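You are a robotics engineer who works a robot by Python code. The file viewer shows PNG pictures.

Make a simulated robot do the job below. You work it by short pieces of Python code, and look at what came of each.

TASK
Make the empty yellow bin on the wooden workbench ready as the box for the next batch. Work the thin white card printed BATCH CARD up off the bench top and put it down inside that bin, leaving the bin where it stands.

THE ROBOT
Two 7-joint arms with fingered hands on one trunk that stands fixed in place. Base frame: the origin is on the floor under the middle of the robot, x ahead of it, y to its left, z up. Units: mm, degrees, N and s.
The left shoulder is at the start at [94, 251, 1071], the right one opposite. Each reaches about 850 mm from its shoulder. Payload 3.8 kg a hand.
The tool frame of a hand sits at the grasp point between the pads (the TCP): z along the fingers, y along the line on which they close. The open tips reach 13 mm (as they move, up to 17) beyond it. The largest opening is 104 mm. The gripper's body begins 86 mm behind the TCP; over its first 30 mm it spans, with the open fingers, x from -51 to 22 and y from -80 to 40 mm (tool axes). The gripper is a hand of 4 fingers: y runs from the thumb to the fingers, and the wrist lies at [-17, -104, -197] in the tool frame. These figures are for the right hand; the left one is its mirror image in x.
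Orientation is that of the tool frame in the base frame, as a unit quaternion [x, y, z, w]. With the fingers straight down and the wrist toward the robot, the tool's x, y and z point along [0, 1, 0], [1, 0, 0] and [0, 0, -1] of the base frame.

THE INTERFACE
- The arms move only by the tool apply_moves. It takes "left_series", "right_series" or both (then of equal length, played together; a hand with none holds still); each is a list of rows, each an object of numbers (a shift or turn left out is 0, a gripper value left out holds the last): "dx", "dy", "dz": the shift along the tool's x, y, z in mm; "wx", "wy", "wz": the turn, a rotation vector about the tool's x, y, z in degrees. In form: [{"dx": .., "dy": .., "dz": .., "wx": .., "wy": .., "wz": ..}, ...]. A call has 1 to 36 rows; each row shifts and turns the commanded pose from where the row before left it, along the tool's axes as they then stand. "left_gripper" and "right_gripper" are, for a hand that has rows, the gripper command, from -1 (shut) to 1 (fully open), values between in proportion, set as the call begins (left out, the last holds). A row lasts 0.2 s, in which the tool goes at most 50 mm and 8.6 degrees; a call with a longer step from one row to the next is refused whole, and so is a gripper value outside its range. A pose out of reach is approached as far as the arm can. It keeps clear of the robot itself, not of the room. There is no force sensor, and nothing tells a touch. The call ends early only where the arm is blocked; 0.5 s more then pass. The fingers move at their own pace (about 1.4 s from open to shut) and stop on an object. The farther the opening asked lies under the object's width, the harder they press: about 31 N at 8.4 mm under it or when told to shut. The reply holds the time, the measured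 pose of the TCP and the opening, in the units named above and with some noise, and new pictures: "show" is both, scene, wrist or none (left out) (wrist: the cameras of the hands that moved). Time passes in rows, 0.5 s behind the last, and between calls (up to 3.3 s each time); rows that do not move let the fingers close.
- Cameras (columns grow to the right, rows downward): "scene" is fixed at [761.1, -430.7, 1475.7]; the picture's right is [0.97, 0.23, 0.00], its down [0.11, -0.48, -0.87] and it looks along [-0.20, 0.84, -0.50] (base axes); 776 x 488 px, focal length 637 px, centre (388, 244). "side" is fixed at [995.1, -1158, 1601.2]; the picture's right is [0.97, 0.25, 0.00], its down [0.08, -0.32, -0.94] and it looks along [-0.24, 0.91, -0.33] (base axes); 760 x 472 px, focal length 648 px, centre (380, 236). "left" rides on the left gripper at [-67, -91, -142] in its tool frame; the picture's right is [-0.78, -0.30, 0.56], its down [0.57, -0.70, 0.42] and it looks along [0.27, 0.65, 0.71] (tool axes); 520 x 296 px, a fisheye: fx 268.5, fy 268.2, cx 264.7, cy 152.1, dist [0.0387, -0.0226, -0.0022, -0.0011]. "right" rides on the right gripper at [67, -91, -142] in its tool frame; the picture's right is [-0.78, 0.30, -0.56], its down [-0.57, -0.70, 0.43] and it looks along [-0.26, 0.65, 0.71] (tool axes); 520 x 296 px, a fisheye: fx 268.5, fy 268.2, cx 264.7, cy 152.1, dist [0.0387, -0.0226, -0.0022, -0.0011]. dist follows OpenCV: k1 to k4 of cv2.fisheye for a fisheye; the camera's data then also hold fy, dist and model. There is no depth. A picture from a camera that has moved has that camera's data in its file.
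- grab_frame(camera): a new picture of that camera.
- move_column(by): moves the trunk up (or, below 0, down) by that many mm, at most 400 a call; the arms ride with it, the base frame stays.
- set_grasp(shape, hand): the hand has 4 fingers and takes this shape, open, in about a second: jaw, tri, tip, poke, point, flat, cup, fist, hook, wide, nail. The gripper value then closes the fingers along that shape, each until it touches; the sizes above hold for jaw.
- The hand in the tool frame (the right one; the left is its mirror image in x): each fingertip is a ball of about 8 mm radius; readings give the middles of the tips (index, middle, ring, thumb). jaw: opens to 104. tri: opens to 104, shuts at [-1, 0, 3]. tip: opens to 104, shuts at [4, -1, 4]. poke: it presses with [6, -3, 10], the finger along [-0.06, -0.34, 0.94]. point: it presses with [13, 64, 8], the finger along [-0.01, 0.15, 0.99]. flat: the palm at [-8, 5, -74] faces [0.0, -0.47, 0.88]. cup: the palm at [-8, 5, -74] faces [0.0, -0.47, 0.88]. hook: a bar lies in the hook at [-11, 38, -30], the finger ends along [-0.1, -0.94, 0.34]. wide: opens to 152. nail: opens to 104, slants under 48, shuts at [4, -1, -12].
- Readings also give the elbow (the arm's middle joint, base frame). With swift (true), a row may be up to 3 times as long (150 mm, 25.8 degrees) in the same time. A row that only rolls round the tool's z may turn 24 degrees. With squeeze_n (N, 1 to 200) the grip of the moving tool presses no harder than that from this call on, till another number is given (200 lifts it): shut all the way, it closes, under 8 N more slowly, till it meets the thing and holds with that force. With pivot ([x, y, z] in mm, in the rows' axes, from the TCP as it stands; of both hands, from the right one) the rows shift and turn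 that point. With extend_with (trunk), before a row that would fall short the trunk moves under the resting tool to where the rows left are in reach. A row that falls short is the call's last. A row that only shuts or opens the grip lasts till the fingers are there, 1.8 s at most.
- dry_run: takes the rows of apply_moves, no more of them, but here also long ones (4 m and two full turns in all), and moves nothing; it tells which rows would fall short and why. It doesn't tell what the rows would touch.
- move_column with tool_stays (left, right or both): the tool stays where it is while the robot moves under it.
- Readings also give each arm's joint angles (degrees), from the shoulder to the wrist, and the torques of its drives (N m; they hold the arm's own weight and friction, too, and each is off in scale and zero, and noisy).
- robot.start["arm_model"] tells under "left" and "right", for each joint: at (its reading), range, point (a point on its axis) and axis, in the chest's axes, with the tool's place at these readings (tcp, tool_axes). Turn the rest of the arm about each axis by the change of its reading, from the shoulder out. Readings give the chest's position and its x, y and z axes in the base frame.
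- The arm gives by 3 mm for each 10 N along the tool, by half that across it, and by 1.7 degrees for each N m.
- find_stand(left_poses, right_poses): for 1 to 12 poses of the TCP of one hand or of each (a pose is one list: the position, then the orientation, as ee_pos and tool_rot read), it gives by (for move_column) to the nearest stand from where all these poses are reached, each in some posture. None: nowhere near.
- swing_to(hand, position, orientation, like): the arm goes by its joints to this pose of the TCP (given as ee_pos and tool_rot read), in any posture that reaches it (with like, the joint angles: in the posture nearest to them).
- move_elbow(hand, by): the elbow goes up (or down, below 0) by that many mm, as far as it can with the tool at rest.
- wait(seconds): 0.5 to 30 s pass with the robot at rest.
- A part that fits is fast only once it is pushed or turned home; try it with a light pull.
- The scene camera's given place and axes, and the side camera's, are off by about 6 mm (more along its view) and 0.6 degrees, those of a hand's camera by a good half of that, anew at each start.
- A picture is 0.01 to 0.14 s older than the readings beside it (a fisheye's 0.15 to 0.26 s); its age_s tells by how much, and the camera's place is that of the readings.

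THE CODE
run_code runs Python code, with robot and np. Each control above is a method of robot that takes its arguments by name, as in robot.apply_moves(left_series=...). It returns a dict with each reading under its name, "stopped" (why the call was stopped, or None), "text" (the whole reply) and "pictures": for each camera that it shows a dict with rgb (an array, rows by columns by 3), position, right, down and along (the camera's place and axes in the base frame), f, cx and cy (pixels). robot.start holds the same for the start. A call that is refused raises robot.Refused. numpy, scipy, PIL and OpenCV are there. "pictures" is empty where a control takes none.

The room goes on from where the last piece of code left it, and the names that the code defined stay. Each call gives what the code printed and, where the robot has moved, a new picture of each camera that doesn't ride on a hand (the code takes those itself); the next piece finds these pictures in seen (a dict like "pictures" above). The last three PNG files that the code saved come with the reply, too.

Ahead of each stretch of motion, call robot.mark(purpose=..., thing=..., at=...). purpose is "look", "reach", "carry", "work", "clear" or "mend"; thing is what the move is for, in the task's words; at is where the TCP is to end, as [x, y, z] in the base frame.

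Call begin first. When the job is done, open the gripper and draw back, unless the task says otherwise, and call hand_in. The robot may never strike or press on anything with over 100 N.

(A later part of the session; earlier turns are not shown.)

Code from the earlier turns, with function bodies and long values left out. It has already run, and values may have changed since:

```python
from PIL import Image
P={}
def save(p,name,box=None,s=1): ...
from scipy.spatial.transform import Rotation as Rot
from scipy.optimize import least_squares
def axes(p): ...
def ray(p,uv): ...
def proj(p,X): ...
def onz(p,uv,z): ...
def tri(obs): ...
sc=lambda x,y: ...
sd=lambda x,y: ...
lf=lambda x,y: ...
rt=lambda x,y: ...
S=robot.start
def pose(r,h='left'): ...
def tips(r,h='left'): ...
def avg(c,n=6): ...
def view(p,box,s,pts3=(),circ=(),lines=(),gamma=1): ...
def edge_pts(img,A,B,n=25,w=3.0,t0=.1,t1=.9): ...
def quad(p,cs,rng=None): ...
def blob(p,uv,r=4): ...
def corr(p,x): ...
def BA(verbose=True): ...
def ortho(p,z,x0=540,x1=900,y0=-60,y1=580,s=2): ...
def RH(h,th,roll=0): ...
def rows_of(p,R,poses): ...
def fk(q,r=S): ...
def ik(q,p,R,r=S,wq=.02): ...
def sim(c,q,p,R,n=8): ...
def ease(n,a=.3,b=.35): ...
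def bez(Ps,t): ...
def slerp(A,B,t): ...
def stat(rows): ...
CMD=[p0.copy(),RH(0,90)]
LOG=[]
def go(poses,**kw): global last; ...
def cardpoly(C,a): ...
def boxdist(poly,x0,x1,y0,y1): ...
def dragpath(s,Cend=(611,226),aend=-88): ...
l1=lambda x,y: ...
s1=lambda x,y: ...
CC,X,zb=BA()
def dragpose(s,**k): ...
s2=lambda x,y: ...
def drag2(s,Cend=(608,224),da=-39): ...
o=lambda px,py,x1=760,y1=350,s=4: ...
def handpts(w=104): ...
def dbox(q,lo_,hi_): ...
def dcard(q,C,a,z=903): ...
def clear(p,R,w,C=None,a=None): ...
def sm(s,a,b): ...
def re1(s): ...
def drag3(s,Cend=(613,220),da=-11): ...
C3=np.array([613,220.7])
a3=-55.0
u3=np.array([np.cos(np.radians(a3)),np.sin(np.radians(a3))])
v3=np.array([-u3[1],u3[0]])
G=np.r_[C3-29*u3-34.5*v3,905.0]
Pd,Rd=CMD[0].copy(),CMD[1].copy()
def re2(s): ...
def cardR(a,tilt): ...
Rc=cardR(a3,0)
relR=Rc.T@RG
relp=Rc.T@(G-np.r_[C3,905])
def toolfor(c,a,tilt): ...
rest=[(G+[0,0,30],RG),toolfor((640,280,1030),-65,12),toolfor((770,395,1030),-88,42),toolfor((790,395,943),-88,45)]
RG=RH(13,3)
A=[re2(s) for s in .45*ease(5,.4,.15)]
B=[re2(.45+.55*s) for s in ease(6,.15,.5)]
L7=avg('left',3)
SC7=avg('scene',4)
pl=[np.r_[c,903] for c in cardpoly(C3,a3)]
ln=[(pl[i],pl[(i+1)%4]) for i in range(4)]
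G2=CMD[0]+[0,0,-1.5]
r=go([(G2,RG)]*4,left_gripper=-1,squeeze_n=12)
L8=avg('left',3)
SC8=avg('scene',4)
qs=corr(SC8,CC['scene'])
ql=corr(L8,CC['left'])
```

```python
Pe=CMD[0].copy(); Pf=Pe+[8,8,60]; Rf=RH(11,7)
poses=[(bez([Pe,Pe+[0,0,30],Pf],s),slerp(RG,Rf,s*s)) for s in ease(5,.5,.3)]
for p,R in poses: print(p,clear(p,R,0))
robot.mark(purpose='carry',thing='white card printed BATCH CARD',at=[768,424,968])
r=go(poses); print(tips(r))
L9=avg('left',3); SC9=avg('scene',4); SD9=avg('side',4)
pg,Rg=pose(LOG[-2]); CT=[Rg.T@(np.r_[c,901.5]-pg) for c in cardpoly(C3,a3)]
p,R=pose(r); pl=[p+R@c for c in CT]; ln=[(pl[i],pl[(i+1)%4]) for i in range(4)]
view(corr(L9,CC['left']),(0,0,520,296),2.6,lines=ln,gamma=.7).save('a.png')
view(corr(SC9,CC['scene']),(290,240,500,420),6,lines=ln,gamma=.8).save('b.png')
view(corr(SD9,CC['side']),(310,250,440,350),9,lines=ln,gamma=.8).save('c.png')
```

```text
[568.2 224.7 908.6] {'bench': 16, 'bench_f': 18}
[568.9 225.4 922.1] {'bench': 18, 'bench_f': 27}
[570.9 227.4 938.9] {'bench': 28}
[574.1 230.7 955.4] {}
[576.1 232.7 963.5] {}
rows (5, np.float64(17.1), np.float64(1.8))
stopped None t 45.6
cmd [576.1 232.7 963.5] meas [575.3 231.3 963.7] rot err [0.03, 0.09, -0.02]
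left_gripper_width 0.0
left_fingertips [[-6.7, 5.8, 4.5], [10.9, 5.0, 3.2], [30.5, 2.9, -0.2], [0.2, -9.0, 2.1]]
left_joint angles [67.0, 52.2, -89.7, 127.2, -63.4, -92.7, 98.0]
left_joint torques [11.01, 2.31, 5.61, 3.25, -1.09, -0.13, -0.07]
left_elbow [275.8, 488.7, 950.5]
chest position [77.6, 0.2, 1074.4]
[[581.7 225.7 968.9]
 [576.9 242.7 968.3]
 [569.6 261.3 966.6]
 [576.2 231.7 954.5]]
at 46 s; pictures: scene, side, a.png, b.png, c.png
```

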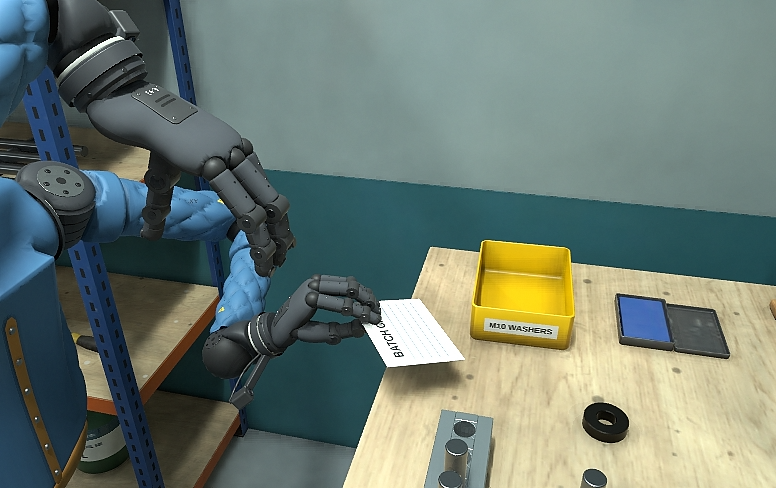

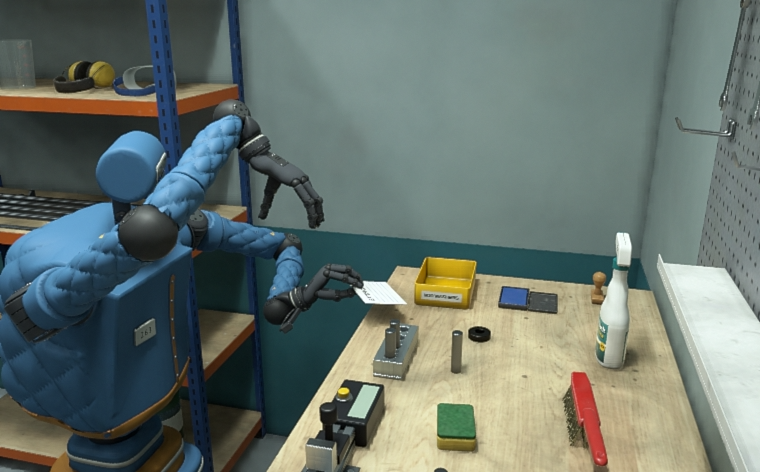

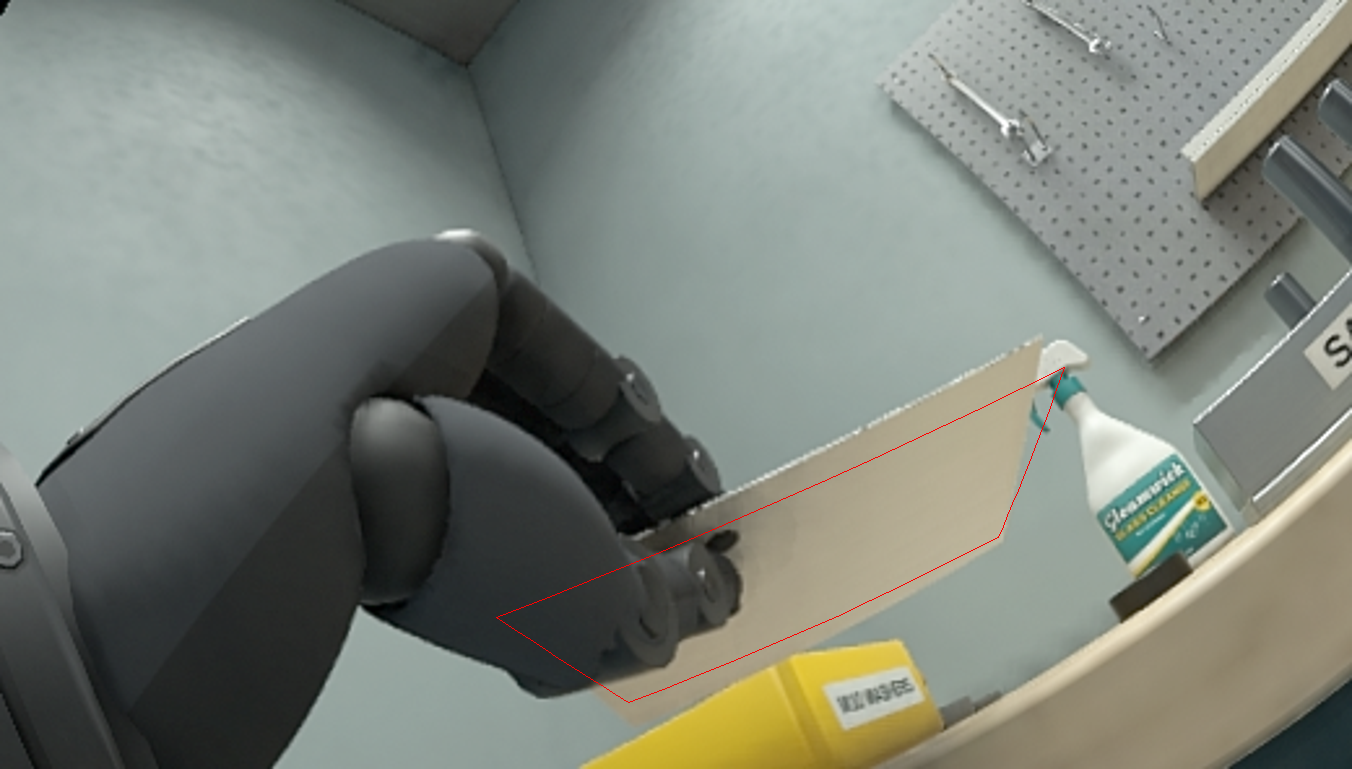

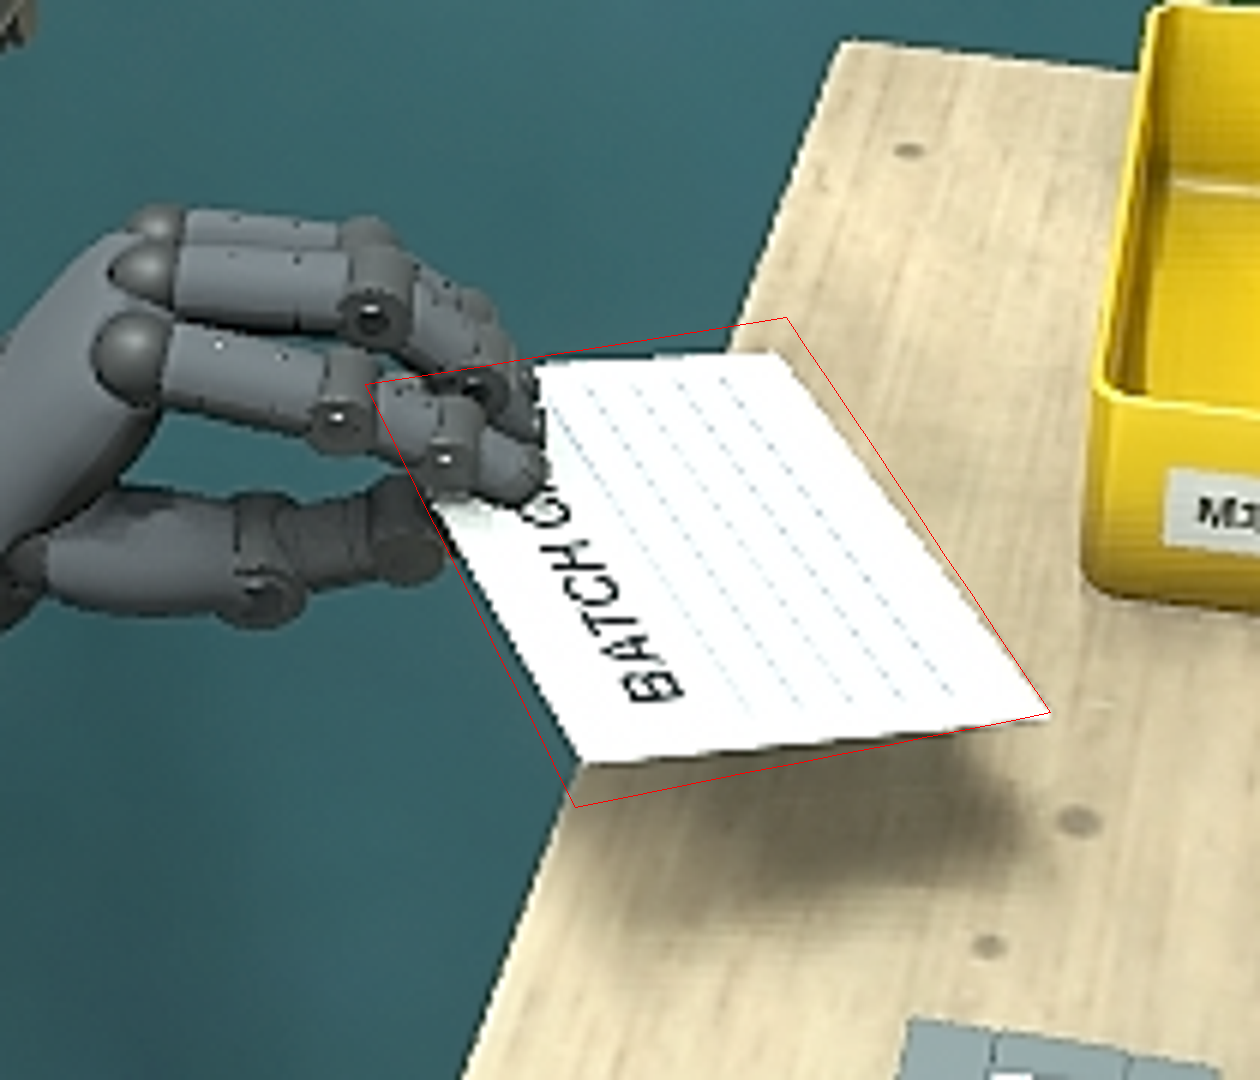

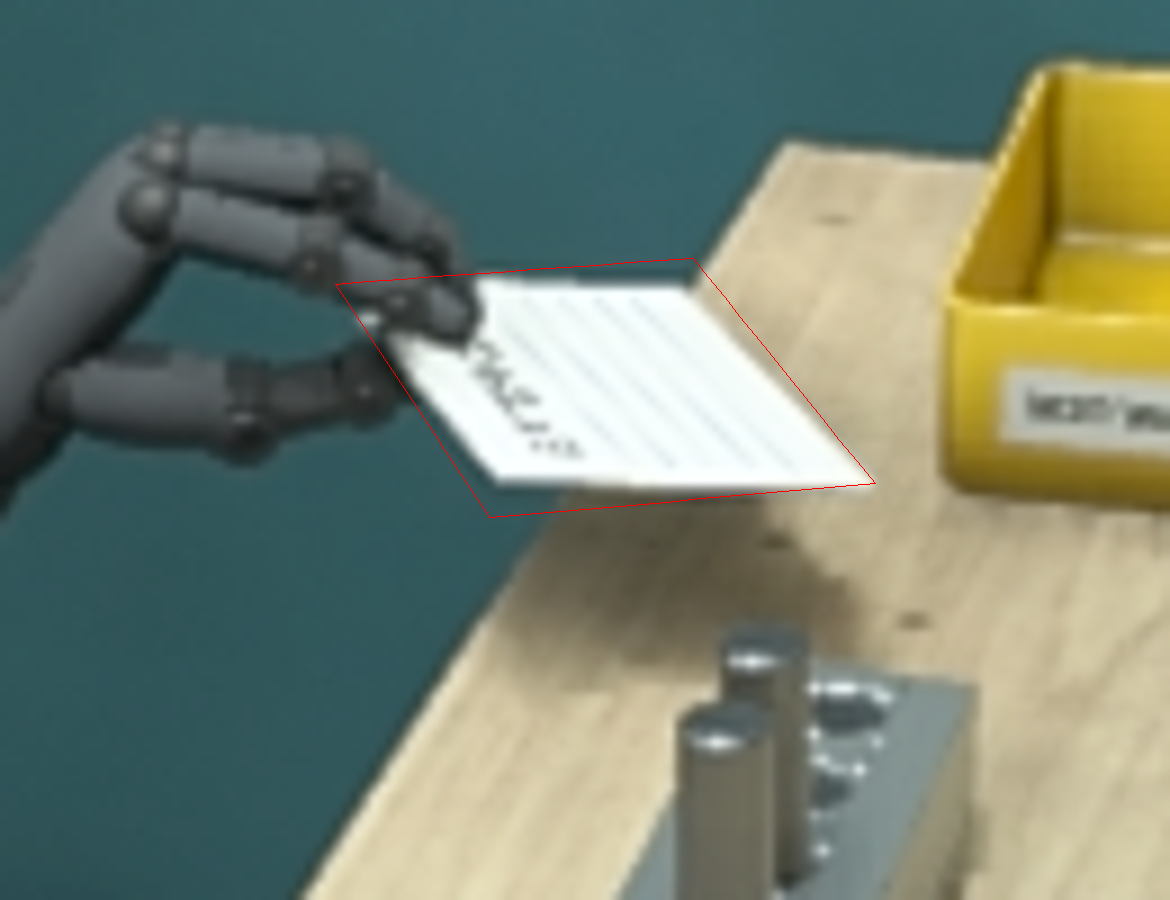

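```python
CK=np.array([[-74,52.5,0],[74,52.5,0],[74,-52.5,0],[-74,-52.5,0.]])  # nl, fl, fr, nr
def fitcard(obs,c0,Rc0,edges=()):
    def f(x):
        Rc=Rc0@Rot.from_rotvec(x[3:]).as_matrix(); W=x[:3]+CK@Rc.T
        out=[proj(p,W[i])-uv for p,i,uv in obs]
        for p,i,j,uv in edges:
            o_,d=ray(p,uv); n=np.cross(W[i]-o_,W[j]-o_); out.append([d@n/np.linalg.norm(n)*p['f']])
        return np.concatenate(out)
    s=least_squares(f,np.r_[c0,0,0,0]); print('res',s.fun)
    return s.x[:3],Rc0@Rot.from_rotvec(s.x[3:]).as_matrix()
qs,qd,ql=corr(SC9,CC['scene']),corr(SD9,CC['side']),corr(L9,CC['left'])
z=lambda x,y,x0,y0,s:(x0+x/s-.5,y0+y/s-.5)
obs=[(qs,0,z(776,353,290,240,6)),(qs,1,z(1055,717,290,240,6)),(qs,2,z(585,764,290,240,6)),
(qd,0,z(685,287,310,250,9)),(qd,1,z(877,489,310,250,9)),(qd,2,z(497,483,310,250,9)),
(ql,2,l1(1041,337)),(ql,1,l1(998,540)),(ql,0,l1(634,725))]
cw,Rw=fitcard(obs,np.mean(pl,0),cardR(-57,3))
p,R=pose(r); cT=R.T@(cw-p); RT=R.T@Rw; print(cw,np.round(Rw,3).tolist()); print('corners',cw+CK@Rw.T); print('TCP in card',Rw.T@(p-cw))
# bin rim overlay
def rim(c,ang,Lx,Ly,zz,rr=7):
    out=[]
    for sx,sy,a_ in[(1,1,0),(-1,1,90),(-1,-1,180),(1,-1,270)]:
        for t in np.radians(a_+np.array([0,30,60,90])): out.append([sx*(Lx/2-rr)+rr*np.cos(t),sy*(Ly/2-rr)+rr*np.sin(t),0])
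    return np.array(out)@Rot.from_euler('z',ang,degrees=True).as_matrix().T+np.r_[c,zz]
ims=[ortho(corr(P[c],CC[c]),960.5,x0=670,x1=860,y0=270,y1=520,s=2.6) for c in ['scene','side','left','right']]
im=Image.new('RGB',(1300,988))
for i,m in enumerate(ims): im.paste(m,((i%2)*650,(i//2)*494))
im.save('a.png')
```

```text
res [-0.2 -0.3 -0.5 -0.4  0.2  0.4 -0.2  0.2 -0.  -0.3  0.1 -0.5 -0.2  0.2  0.4  0.   0.3 -0. ]
[620.4 227.  959.5] [[0.561, 0.818, 0.129], [-0.828, 0.549, 0.118], [0.026, -0.173, 0.985]]
corners [[621.9 317.  948.5]
 [704.9 194.5 952.3]
 [619.  136.9 970.5]
 [536.  259.4 966.7]]
TCP in card [-28.8 -35.3  -1.2]
at 46 s; pictures: a.png
```

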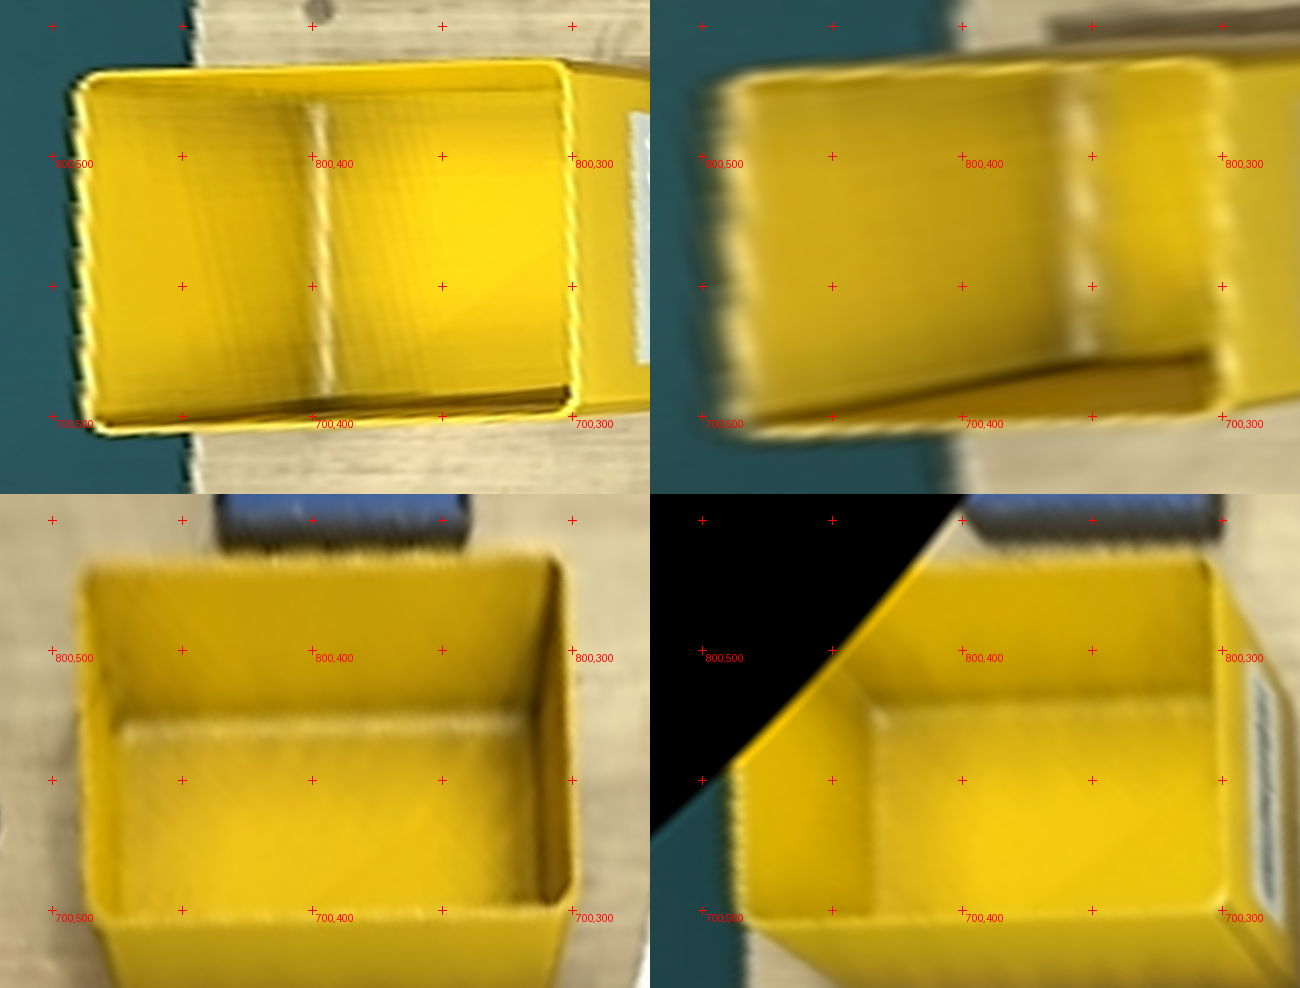

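```python
BC=np.array([765.5,394.]); BA_=1.8; ZF=905.0
bx=np.array([np.cos(np.radians(BA_)),np.sin(np.radians(BA_)),0]); by=np.array([-bx[1],bx[0],0])
def tool_from_edge(xl,zl,tilt,yl=0):
    Rc=cardR(BA_-90,tilt); c=np.r_[BC,zl]+bx*xl+by*yl-Rc[:,1]*52.5
    Rt=Rc@RT.T; return c-Rt@cT,Rt
def cardpts(p,R,n=12):
    W=p+R@cT+CK@(R@RT).T
    return np.concatenate([np.linspace(W[i],W[(i+1)%4],n) for i in range(4)])
def dbin(q):
    l=np.array([(q[:2]-BC)@bx[:2],(q[:2]-BC)@by[:2],q[2]])
    return min(dbox(l,[-70.5,-95,900],[-68,95,961]),dbox(l,[68,-95,900],[70.5,95,961]),dbox(l,[-70,-95,900],[70,-92.5,961]),dbox(l,[-70,92.5,900],[70,95,961]))
def chk(p,R,w=0):
    cp=cardpts(p,R); c=clear(p,R,w); c.pop('bin',None); c.pop('bin_f',None)
    return dict(card_wall=round(min(dbin(q) for q in cp)),card_low=round(cp[:,2].min()),hand_wall=round(min(dbin(p+R@x)-rad for x,rad,t in handpts(w))),**c)
Ph,Rh=tool_from_edge(50,968,63); Pp,Rp=tool_from_edge(58,ZF+1,63)
print(Ph,Pp,np.round(Rp,2).tolist())
Pg,Rg_=CMD[0].copy(),CMD[1].copy()
def car(s): return bez([Pg,Pg+[15,20,75],Ph+[-55,-25,45],Ph],s),slerp(Rg_,Rh,s**1.15)
for s in np.linspace(0,1,13): p,R=car(s); print(round(s,2),p,chk(p,R))
print(chk(Pp,Rp),chk(Pp,Rp,24))
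poses=[car(s) for s in ease(14,.25,.35)]; print(stat(rows_of(Pg,Rg_,poses)))
print(robot.dry_run(left_series=rows_of(Pg,Rg_,poses+[(Pp,Rp),(Pp+[-25,0,12],Rp),(Pp+[-150,10,130],Rp)]))['text'])
sim([car(.33),car(.66),car(1),(Pp,Rp),(Pp+[-150,10,130],Rp)],np.array(r['left_joint angles']),Pg,Rg_)
```

```text
[ 773.6  423.1 1045.6] [781.6 423.3 983.6] [[0.23, 0.86, 0.45], [0.93, -0.05, -0.37], [-0.3, 0.51, -0.81]]
0.0 [576.1 232.7 963.5] {'card_wall': 51, 'card_low': 948, 'hand_wall': 123}
0.08 [582.1 240.1 981.7] {'card_wall': 43, 'card_low': 963, 'hand_wall': 116}
0.17 [592.1 252.  998.8] {'card_wall': 33, 'card_low': 974, 'hand_wall': 108}
0.25 [ 605.6  267.3 1014.3] {'card_wall': 27, 'card_low': 983, 'hand_wall': 99}
0.33 [ 621.8  285.4 1028.1] {'card_wall': 31, 'card_low': 989, 'hand_wall': 89}
0.42 [ 640.1  305.2 1040. ] {'card_wall': 36, 'card_low': 994, 'hand_wall': 84}
0.5 [ 659.9  326.  1049.6] {'card_wall': 38, 'card_low': 997, 'hand_wall': 81}
0.58 [ 680.5  346.9 1056.7] {'card_wall': 38, 'card_low': 998, 'hand_wall': 81}
0.67 [ 701.3  367.  1061. ] {'card_wall': 36, 'card_low': 996, 'hand_wall': 84}
0.75 [ 721.7  385.6 1062.3] {'card_wall': 32, 'card_low': 993, 'hand_wall': 87}
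0.83 [ 741.   401.7 1060.4] {'card_wall': 27, 'card_low': 987, 'hand_wall': 92}
0.92 [ 758.5  414.4 1054.9] {'card_wall': 23, 'card_low': 979, 'hand_wall': 90}
1.0 [ 773.6  423.1 1045.6] {'card_wall': 19, 'card_low': 968, 'hand_wall': 77}
{'card_wall': 10, 'card_low': 906, 'hand_wall': 29} {'card_wall': 10, 'card_low': 906, 'hand_wall': 26}
(14, np.float64(33.2), np.float64(6.2))
every row is in reach
left fingertips at the last pose, as now bent (base frame): [[636.0, 424.0, 1116.0], [638.0, 441.0, 1111.0], [640.0, 460.0, 1107.0], [623.0, 432.0, 1108.0]]
[ 621.1  284.6 1027.6] q [ 79.7  67.9 -79.8 130.  -30.2 -66.6 102.1] e 0.0 elbow [ 232.6  537.5 1022. ] wrist [ 399.3  289.8 1003. ]
[ 699.7  365.5 1060.8] q [ 99.2  72.  -82.1 104.9  17.1 -27.5  81.2] e 0.1 elbow [ 220.3  547.3 1070.9] wrist [ 485.1  411.6 1101.4]
[ 773.6  423.1 1045.6] q [105.8  54.  -82.1  55.6 116.9 -36.2 -14.3] e 0.1 elbow [ 304.9  493.5 1092.4] wrist [ 598.1  516.7 1146.8]
[781.6 423.3 983.6] q [ 97.2  53.2 -78.6  54.3 120.4 -31.7 -21.2] e 0.0 elbow [ 309.1  490.5 1062. ] wrist [ 606.2  517.  1084.9]
[ 631.6  433.3 1113.6] q [115.1  78.4 -80.7  90.5 103.3 -43.3   8.6] e 0.0 elbow [ 182.5  559.6 1098.5] wrist [ 456.2  527.  1214.9]
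at 46 s; pictures: scene, side
```

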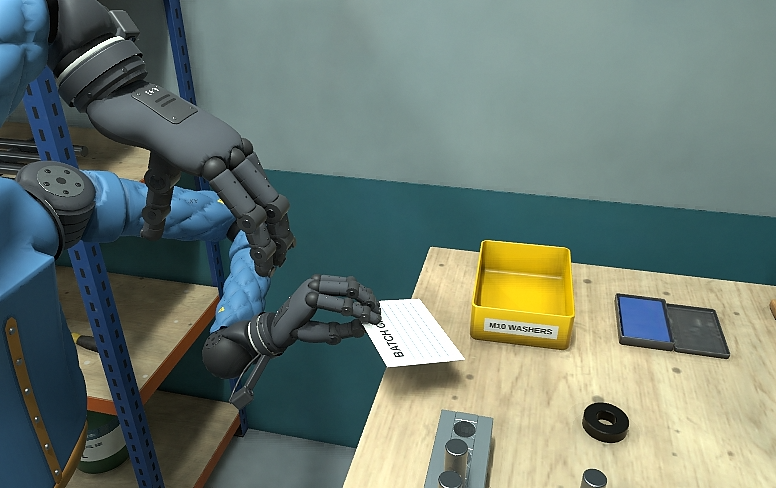

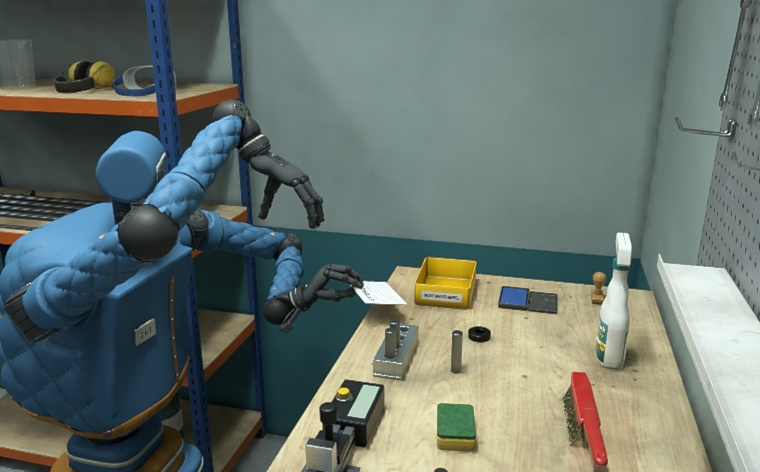

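```python
q0s,q0d=corr(P['scene'],CC['scene']),corr(P['side'],CC['side'])
post=onz(q0s,(240,434),0); print('far post foot',post)
f1,e=tri([(q0s,(97,232)),(q0d,(192,244))]); f2,e2=tri([(q0s,(140,405)),(q0d,(190,375))]); f3,e3=tri([(q0s,(219,290)),(q0d,(254,313))]); print('shelf corners',f1,e,f2,e2,f3,e3)
if min(f1[1],f2[1])>720:
    robot.mark(purpose='carry',thing='white card printed BATCH CARD',at=[float(x) for x in Pp])
    r=go(poses)
    LA=avg('left',3); SCA=avg('scene',4); SDA=avg('side',4)
    p,R=pose(r); pl=p+R@cT+CK@(R@RT).T; ln=[(pl[i],pl[(i+1)%4]) for i in range(4)]
    view(corr(LA,CC['left']),(0,0,520,296),2.6,lines=ln,gamma=.8).save('a.png')
    view(corr(SCA,CC['scene']),(430,160,620,360),6,lines=ln,gamma=.8).save('b.png')
    view(corr(SDA,CC['side']),(380,200,510,320),9,lines=ln,gamma=.8).save('c.png')
```

```text
far post foot [-20.9 822.7  -0. ]
shelf corners [ 61.8 357.  977. ] [array([-5.7, -4.4]), array([3. , 2.8])] [-22.5 425.5 504.5] [array([-9.7, -2.8]), array([6.3, 2.5])] [ 17.8 777.4 568.4] [array([-0.7, -0.3]), array([0.5, 0.2])]
at 46 s; pictures: none, as the robot has not moved
```

```python
for zz in (500,568,620):
    print(zz,'scene near',onz(q0s,(141,392),zz),'far',onz(q0s,(218,289),zz),'| side near',onz(q0d,(190,366),zz),'far',onz(q0d,(253,313),zz))
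# plan-view bearings of the two posts from both cameras
def bearing(p,uvs):
    o_=p['position'][:2]; d=np.mean([ray(p,uv)[1][:2]/np.linalg.norm(ray(p,uv)[1][:2]) for uv in uvs],0); return o_,d
def cross(a,b):
    t=np.linalg.solve(np.column_stack([a[1],-b[1]]),b[0]-a[0]); return a[0]+a[1]*t[0]
print('near post',cross(bearing(q0s,[(45,110),(97,290),(150,480)]),bearing(q0d,[(158,10),(168,140)])))
print('far post',cross(bearing(q0s,[(207,210),(238,420)]),bearing(q0d,[(233,10),(258,420)])))
ims=[view(q0s,(0,0,300,488),2),view(q0d,(0,0,300,472),2)]
im=Image.new('RGB',(1200,976)); im.paste(ims[0],(0,0)); im.paste(ims[1],(600,0)); im.save('a.png')
```

```text
500 scene near [-21.1 462.8 500. ] far [-40.6 871.3 500. ] | side near [-82.6 490.2 500. ] far [-53.2 905.9 500. ]
568 scene near [ 33.4 400.7 568. ] far [ 15.2 780.8 568. ] | side near [-16.  388.2 568. ] far [ 11.5 778.3 568. ]
620 scene near [ 75.  353.3 620. ] far [ 57.8 711.6 620. ] | side near [ 34.9 310.3 620. ] far [ 61.  680.7 620. ]
near post [-21.1 419.4]
far post [-25.1 844.9]
at 46 s; pictures: a.png
```

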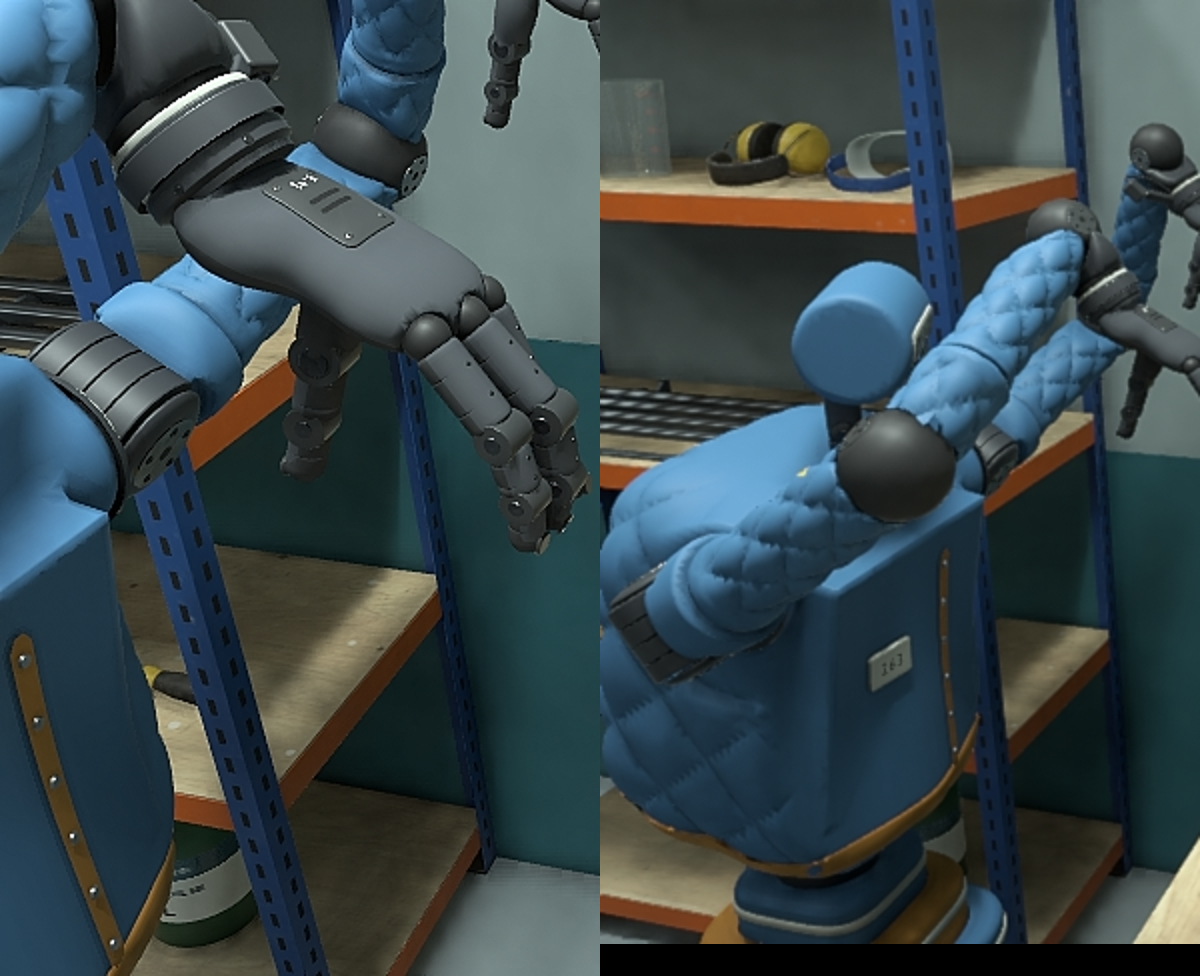

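```python
robot.mark(purpose='carry',thing='white card printed BATCH CARD',at=[float(x) for x in Pp])
r=go(poses)
LA=avg('left',3); SCA=avg('scene',4); SDA=avg('side',4)
p,R=pose(r); pl=p+R@cT+CK@(R@RT).T; ln=[(pl[i],pl[(i+1)%4]) for i in range(4)]
rm=rim(BC,BA_,139,188,960.5); rl=[(rm[i],rm[(i+1)%16]) for i in range(16)]
view(corr(LA,CC['left']),(0,0,520,296),2.6,lines=ln+rl,gamma=.8).save('a.png')
view(corr(SCA,CC['scene']),(430,160,620,360),6,lines=ln,gamma=.8).save('b.png')
view(corr(SDA,CC['side']),(380,200,510,320),9,lines=ln,gamma=.8).save('c.png')
```

```text
rows (14, np.float64(33.2), np.float64(6.2))
stopped None t 49.7
cmd [ 773.6  423.1 1045.6] meas [ 774.   421.7 1046.8] rot err [-0.05, -0.11, 0.29]
left_gripper_width 0.0
left_fingertips [[-6.7, 5.8, 4.5], [10.9, 5.0, 3.2], [30.5, 2.9, -0.2], [-0.5, -8.0, 2.4]]
left_joint angles [112.9, 56.0, -93.6, 59.3, 122.8, -32.5, -13.6]
left_joint torques [16.54, -2.01, 6.67, 0.06, 0.29, 1.08, 0.0]
left_elbow [296.2, 501.0, 1108.7]
chest position [79.4, 2.1, 1070.9]
at 50 s; pictures: scene, side, a.png, b.png, c.png
```

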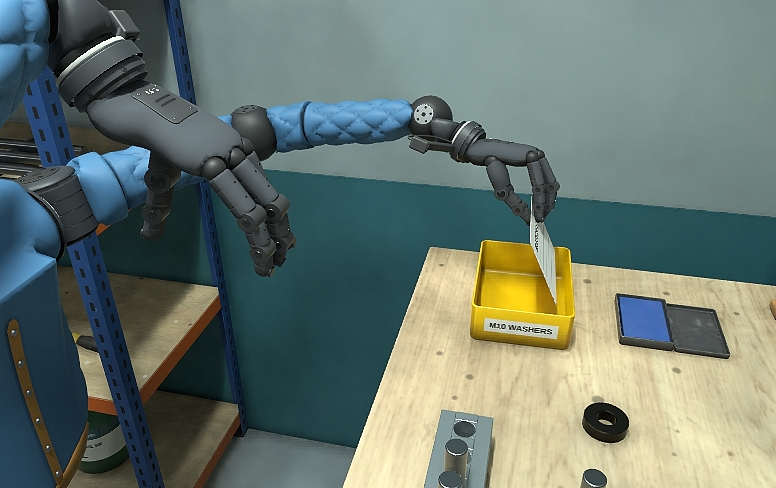

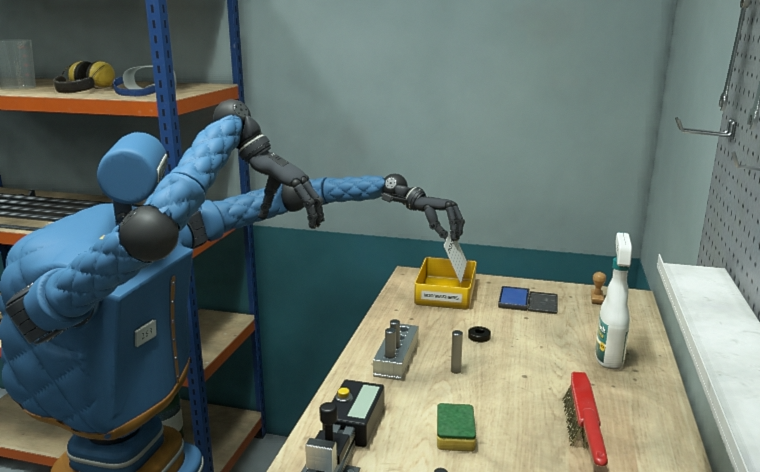

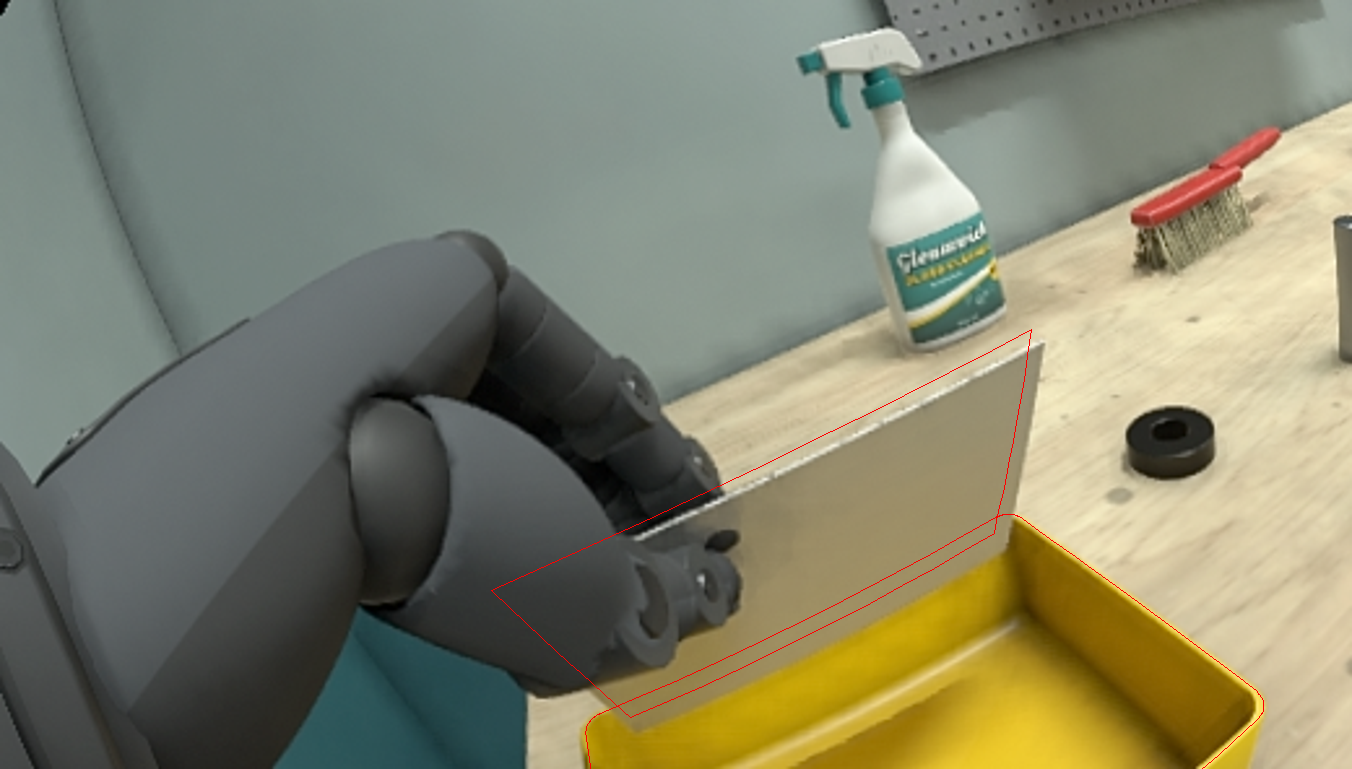

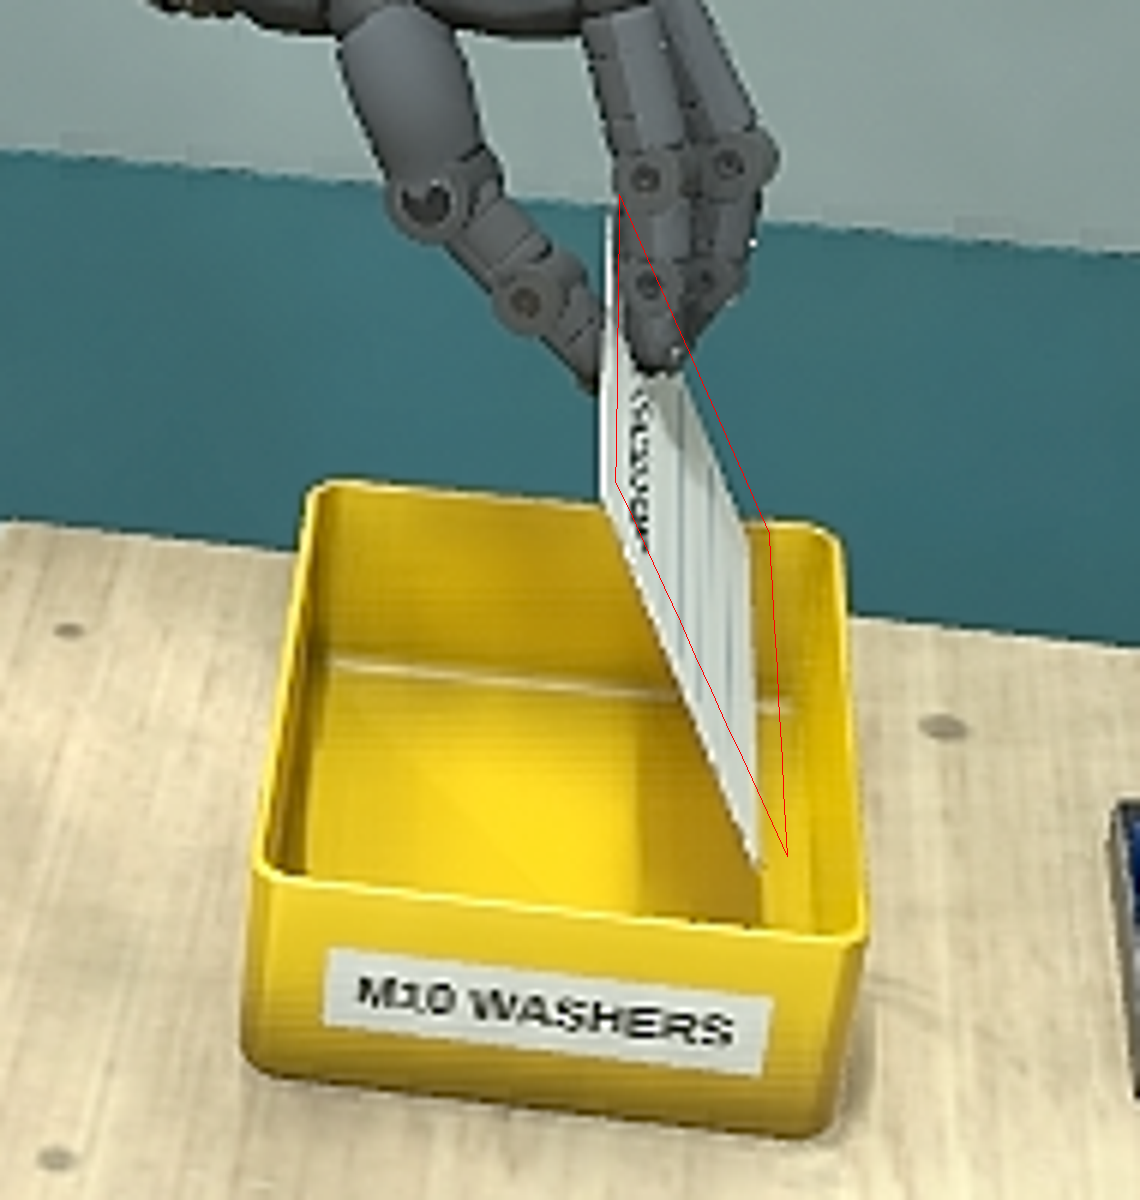

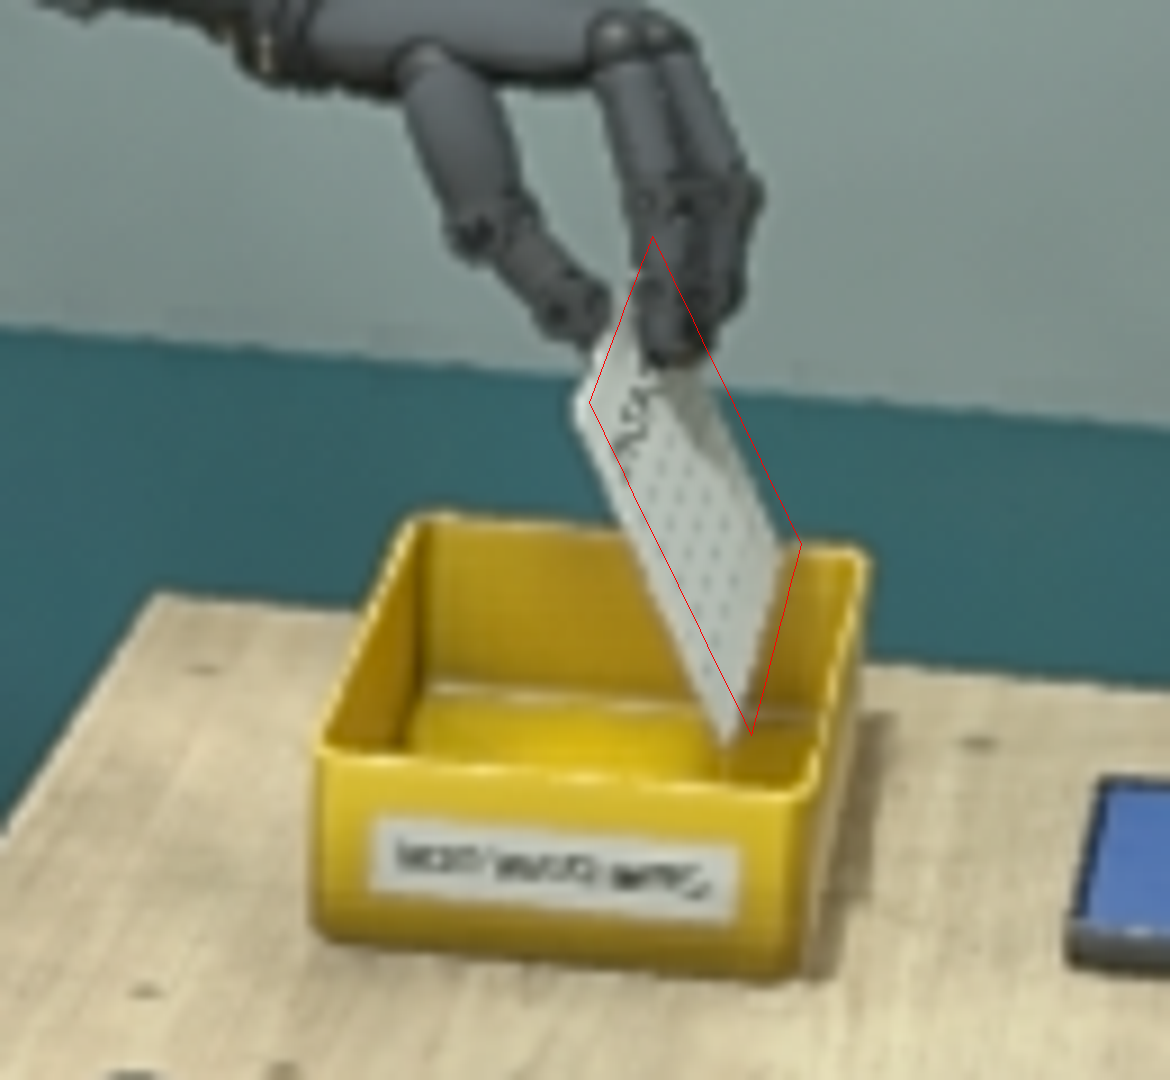

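```python
qs,qd,ql=corr(SCA,CC['scene']),corr(SDA,CC['side']),corr(LA,CC['left'])
obs=[(qs,1,z(763,873,430,160,6)),(qs,2,z(601,497,430,160,6)),(qs,3,z(607,208,430,160,6)),(qs,0,z(750,545,430,160,6)),
(qd,1,z(728,750,380,200,9)),(qd,2,z(572,410,380,200,9)),(qd,0,z(781,555,380,200,9)),
(ql,2,l1(1045,342)),(ql,1,l1(1007,548)),(ql,0,l1(637,731))]
cw,Rw=fitcard(obs,np.mean(pl,0),R@RT)
W=cw+CK@Rw.T; print('corners',W); print('local',[(round((w[:2]-BC)@bx[:2],1),round((w[:2]-BC)@by[:2],1)) for w in W],'tilt',np.degrees(np.arcsin(-Rw[2,1])))
# tool pose implied by the hand camera's place now
camT=np.mean([pose(a)[1].T@(b['position']-pose(a)[0]) for a,b in[(S,P['left']),(LOG[-3],L8),(LOG[-2],L9)]],0)
print('camT',camT,'TCP now',LA['position']-CMD[1]@camT,'cmd',CMD[0],'read',p)
# floor of the bin: the fillet's highlight in scene and side
for c,uv in [('scene',sc(500,190))]: 
    for zz in (904,906,908): print(zz,onz(q0s,uv,zz))
```

```text
res [-0.3 -0.2 -0.3 -0.2  0.2 -0.6 -0.1 -0.   0.4 -0.   0.5  0.5  0.4  0.   0.2 -0.  -0.6  0.1  0.7  0.1]
corners [[ 808.8  467.4  965.8]
 [ 813.5  319.5  964.9]
 [ 767.8  317.5 1059.4]
 [ 763.1  465.4 1060.3]]
local [(np.float64(45.6), np.float64(72.0)), (np.float64(45.6), np.float64(-76.0)), (np.float64(-0.1), np.float64(-76.6)), (np.float64(-0.2), np.float64(71.4))] tilt 64.16966381777777
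camT [ -67.   -90.9 -143.3] TCP now [ 771.6  421.  1045.8] cmd [ 773.6  423.1 1045.6] read [ 774.   421.7 1046.8]
904 [764.  486.2 904. ]
906 [764. 483. 906.]
908 [764.  479.8 908. ]
at 50 s; pictures: none, as the robot has not moved
```

```python
E0=(W[0]+W[1])/2; E1=np.r_[BC,905.6]+bx*57.5
Pi,Ri=CMD[0].copy(),CMD[1].copy()
def low(s):
    E=bez([E0,E0+(E1-E0)*[.8,.8,.35],E1+[0,0,15],E1],s); Z=Rot.from_rotvec(-by*np.radians(3.2*s)).as_matrix()
    return E+Z@(Pi-E0),Z@Ri
p,R=low(1); print(p,'tilt',np.degrees(np.arcsin(-(R@Ri.T@Rw)[2,1])),min(dbin(p+R@x)-rad for x,rad,t in handpts(24)))
robot.mark(purpose='carry',thing='white card printed BATCH CARD',at=[float(x) for x in p])
r=go([low(s) for s in ease(7,.3,.55)])
LB=avg('left',3); SCB=avg('scene',4); SDB=avg('side',4)
pl=[E1+R@Ri.T@(w-E0) for w in W]; ln=[(pl[i],pl[(i+1)%4]) for i in range(4)]
view(corr(LB,CC['left']),(0,0,520,296),2.6,lines=ln+rl,gamma=.8).save('a.png')
view(corr(SCB,CC['scene']),(430,180,620,360),6,pts3=pl,gamma=.8).save('b.png')
```

```text
[781.1 425.3 983.7] tilt 60.96988806998301 27.15158162745032
rows (7, np.float64(13.9), np.float64(0.7))
stopped None t 51.4
cmd [781.1 425.3 983.7] meas [779.8 423.7 983.2] rot err [-0.18, 0.15, 0.14]
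left_gripper_width 0.0
left_fingertips [[-6.9, 5.5, 3.9], [11.1, 3.8, 2.7], [30.4, 2.7, 0.9], [-0.3, -8.7, 2.5]]
left_joint angles [102.7, 56.8, -89.7, 60.4, 130.4, -24.4, -25.3]
left_joint torques [16.8, 0.09, 6.9, 0.14, 0.33, 0.97, -0.03]
left_elbow [295.0, 503.2, 1073.3]
chest position [79.4, 2.1, 1071.4]
at 51 s; pictures: scene, side, a.png, b.png
```

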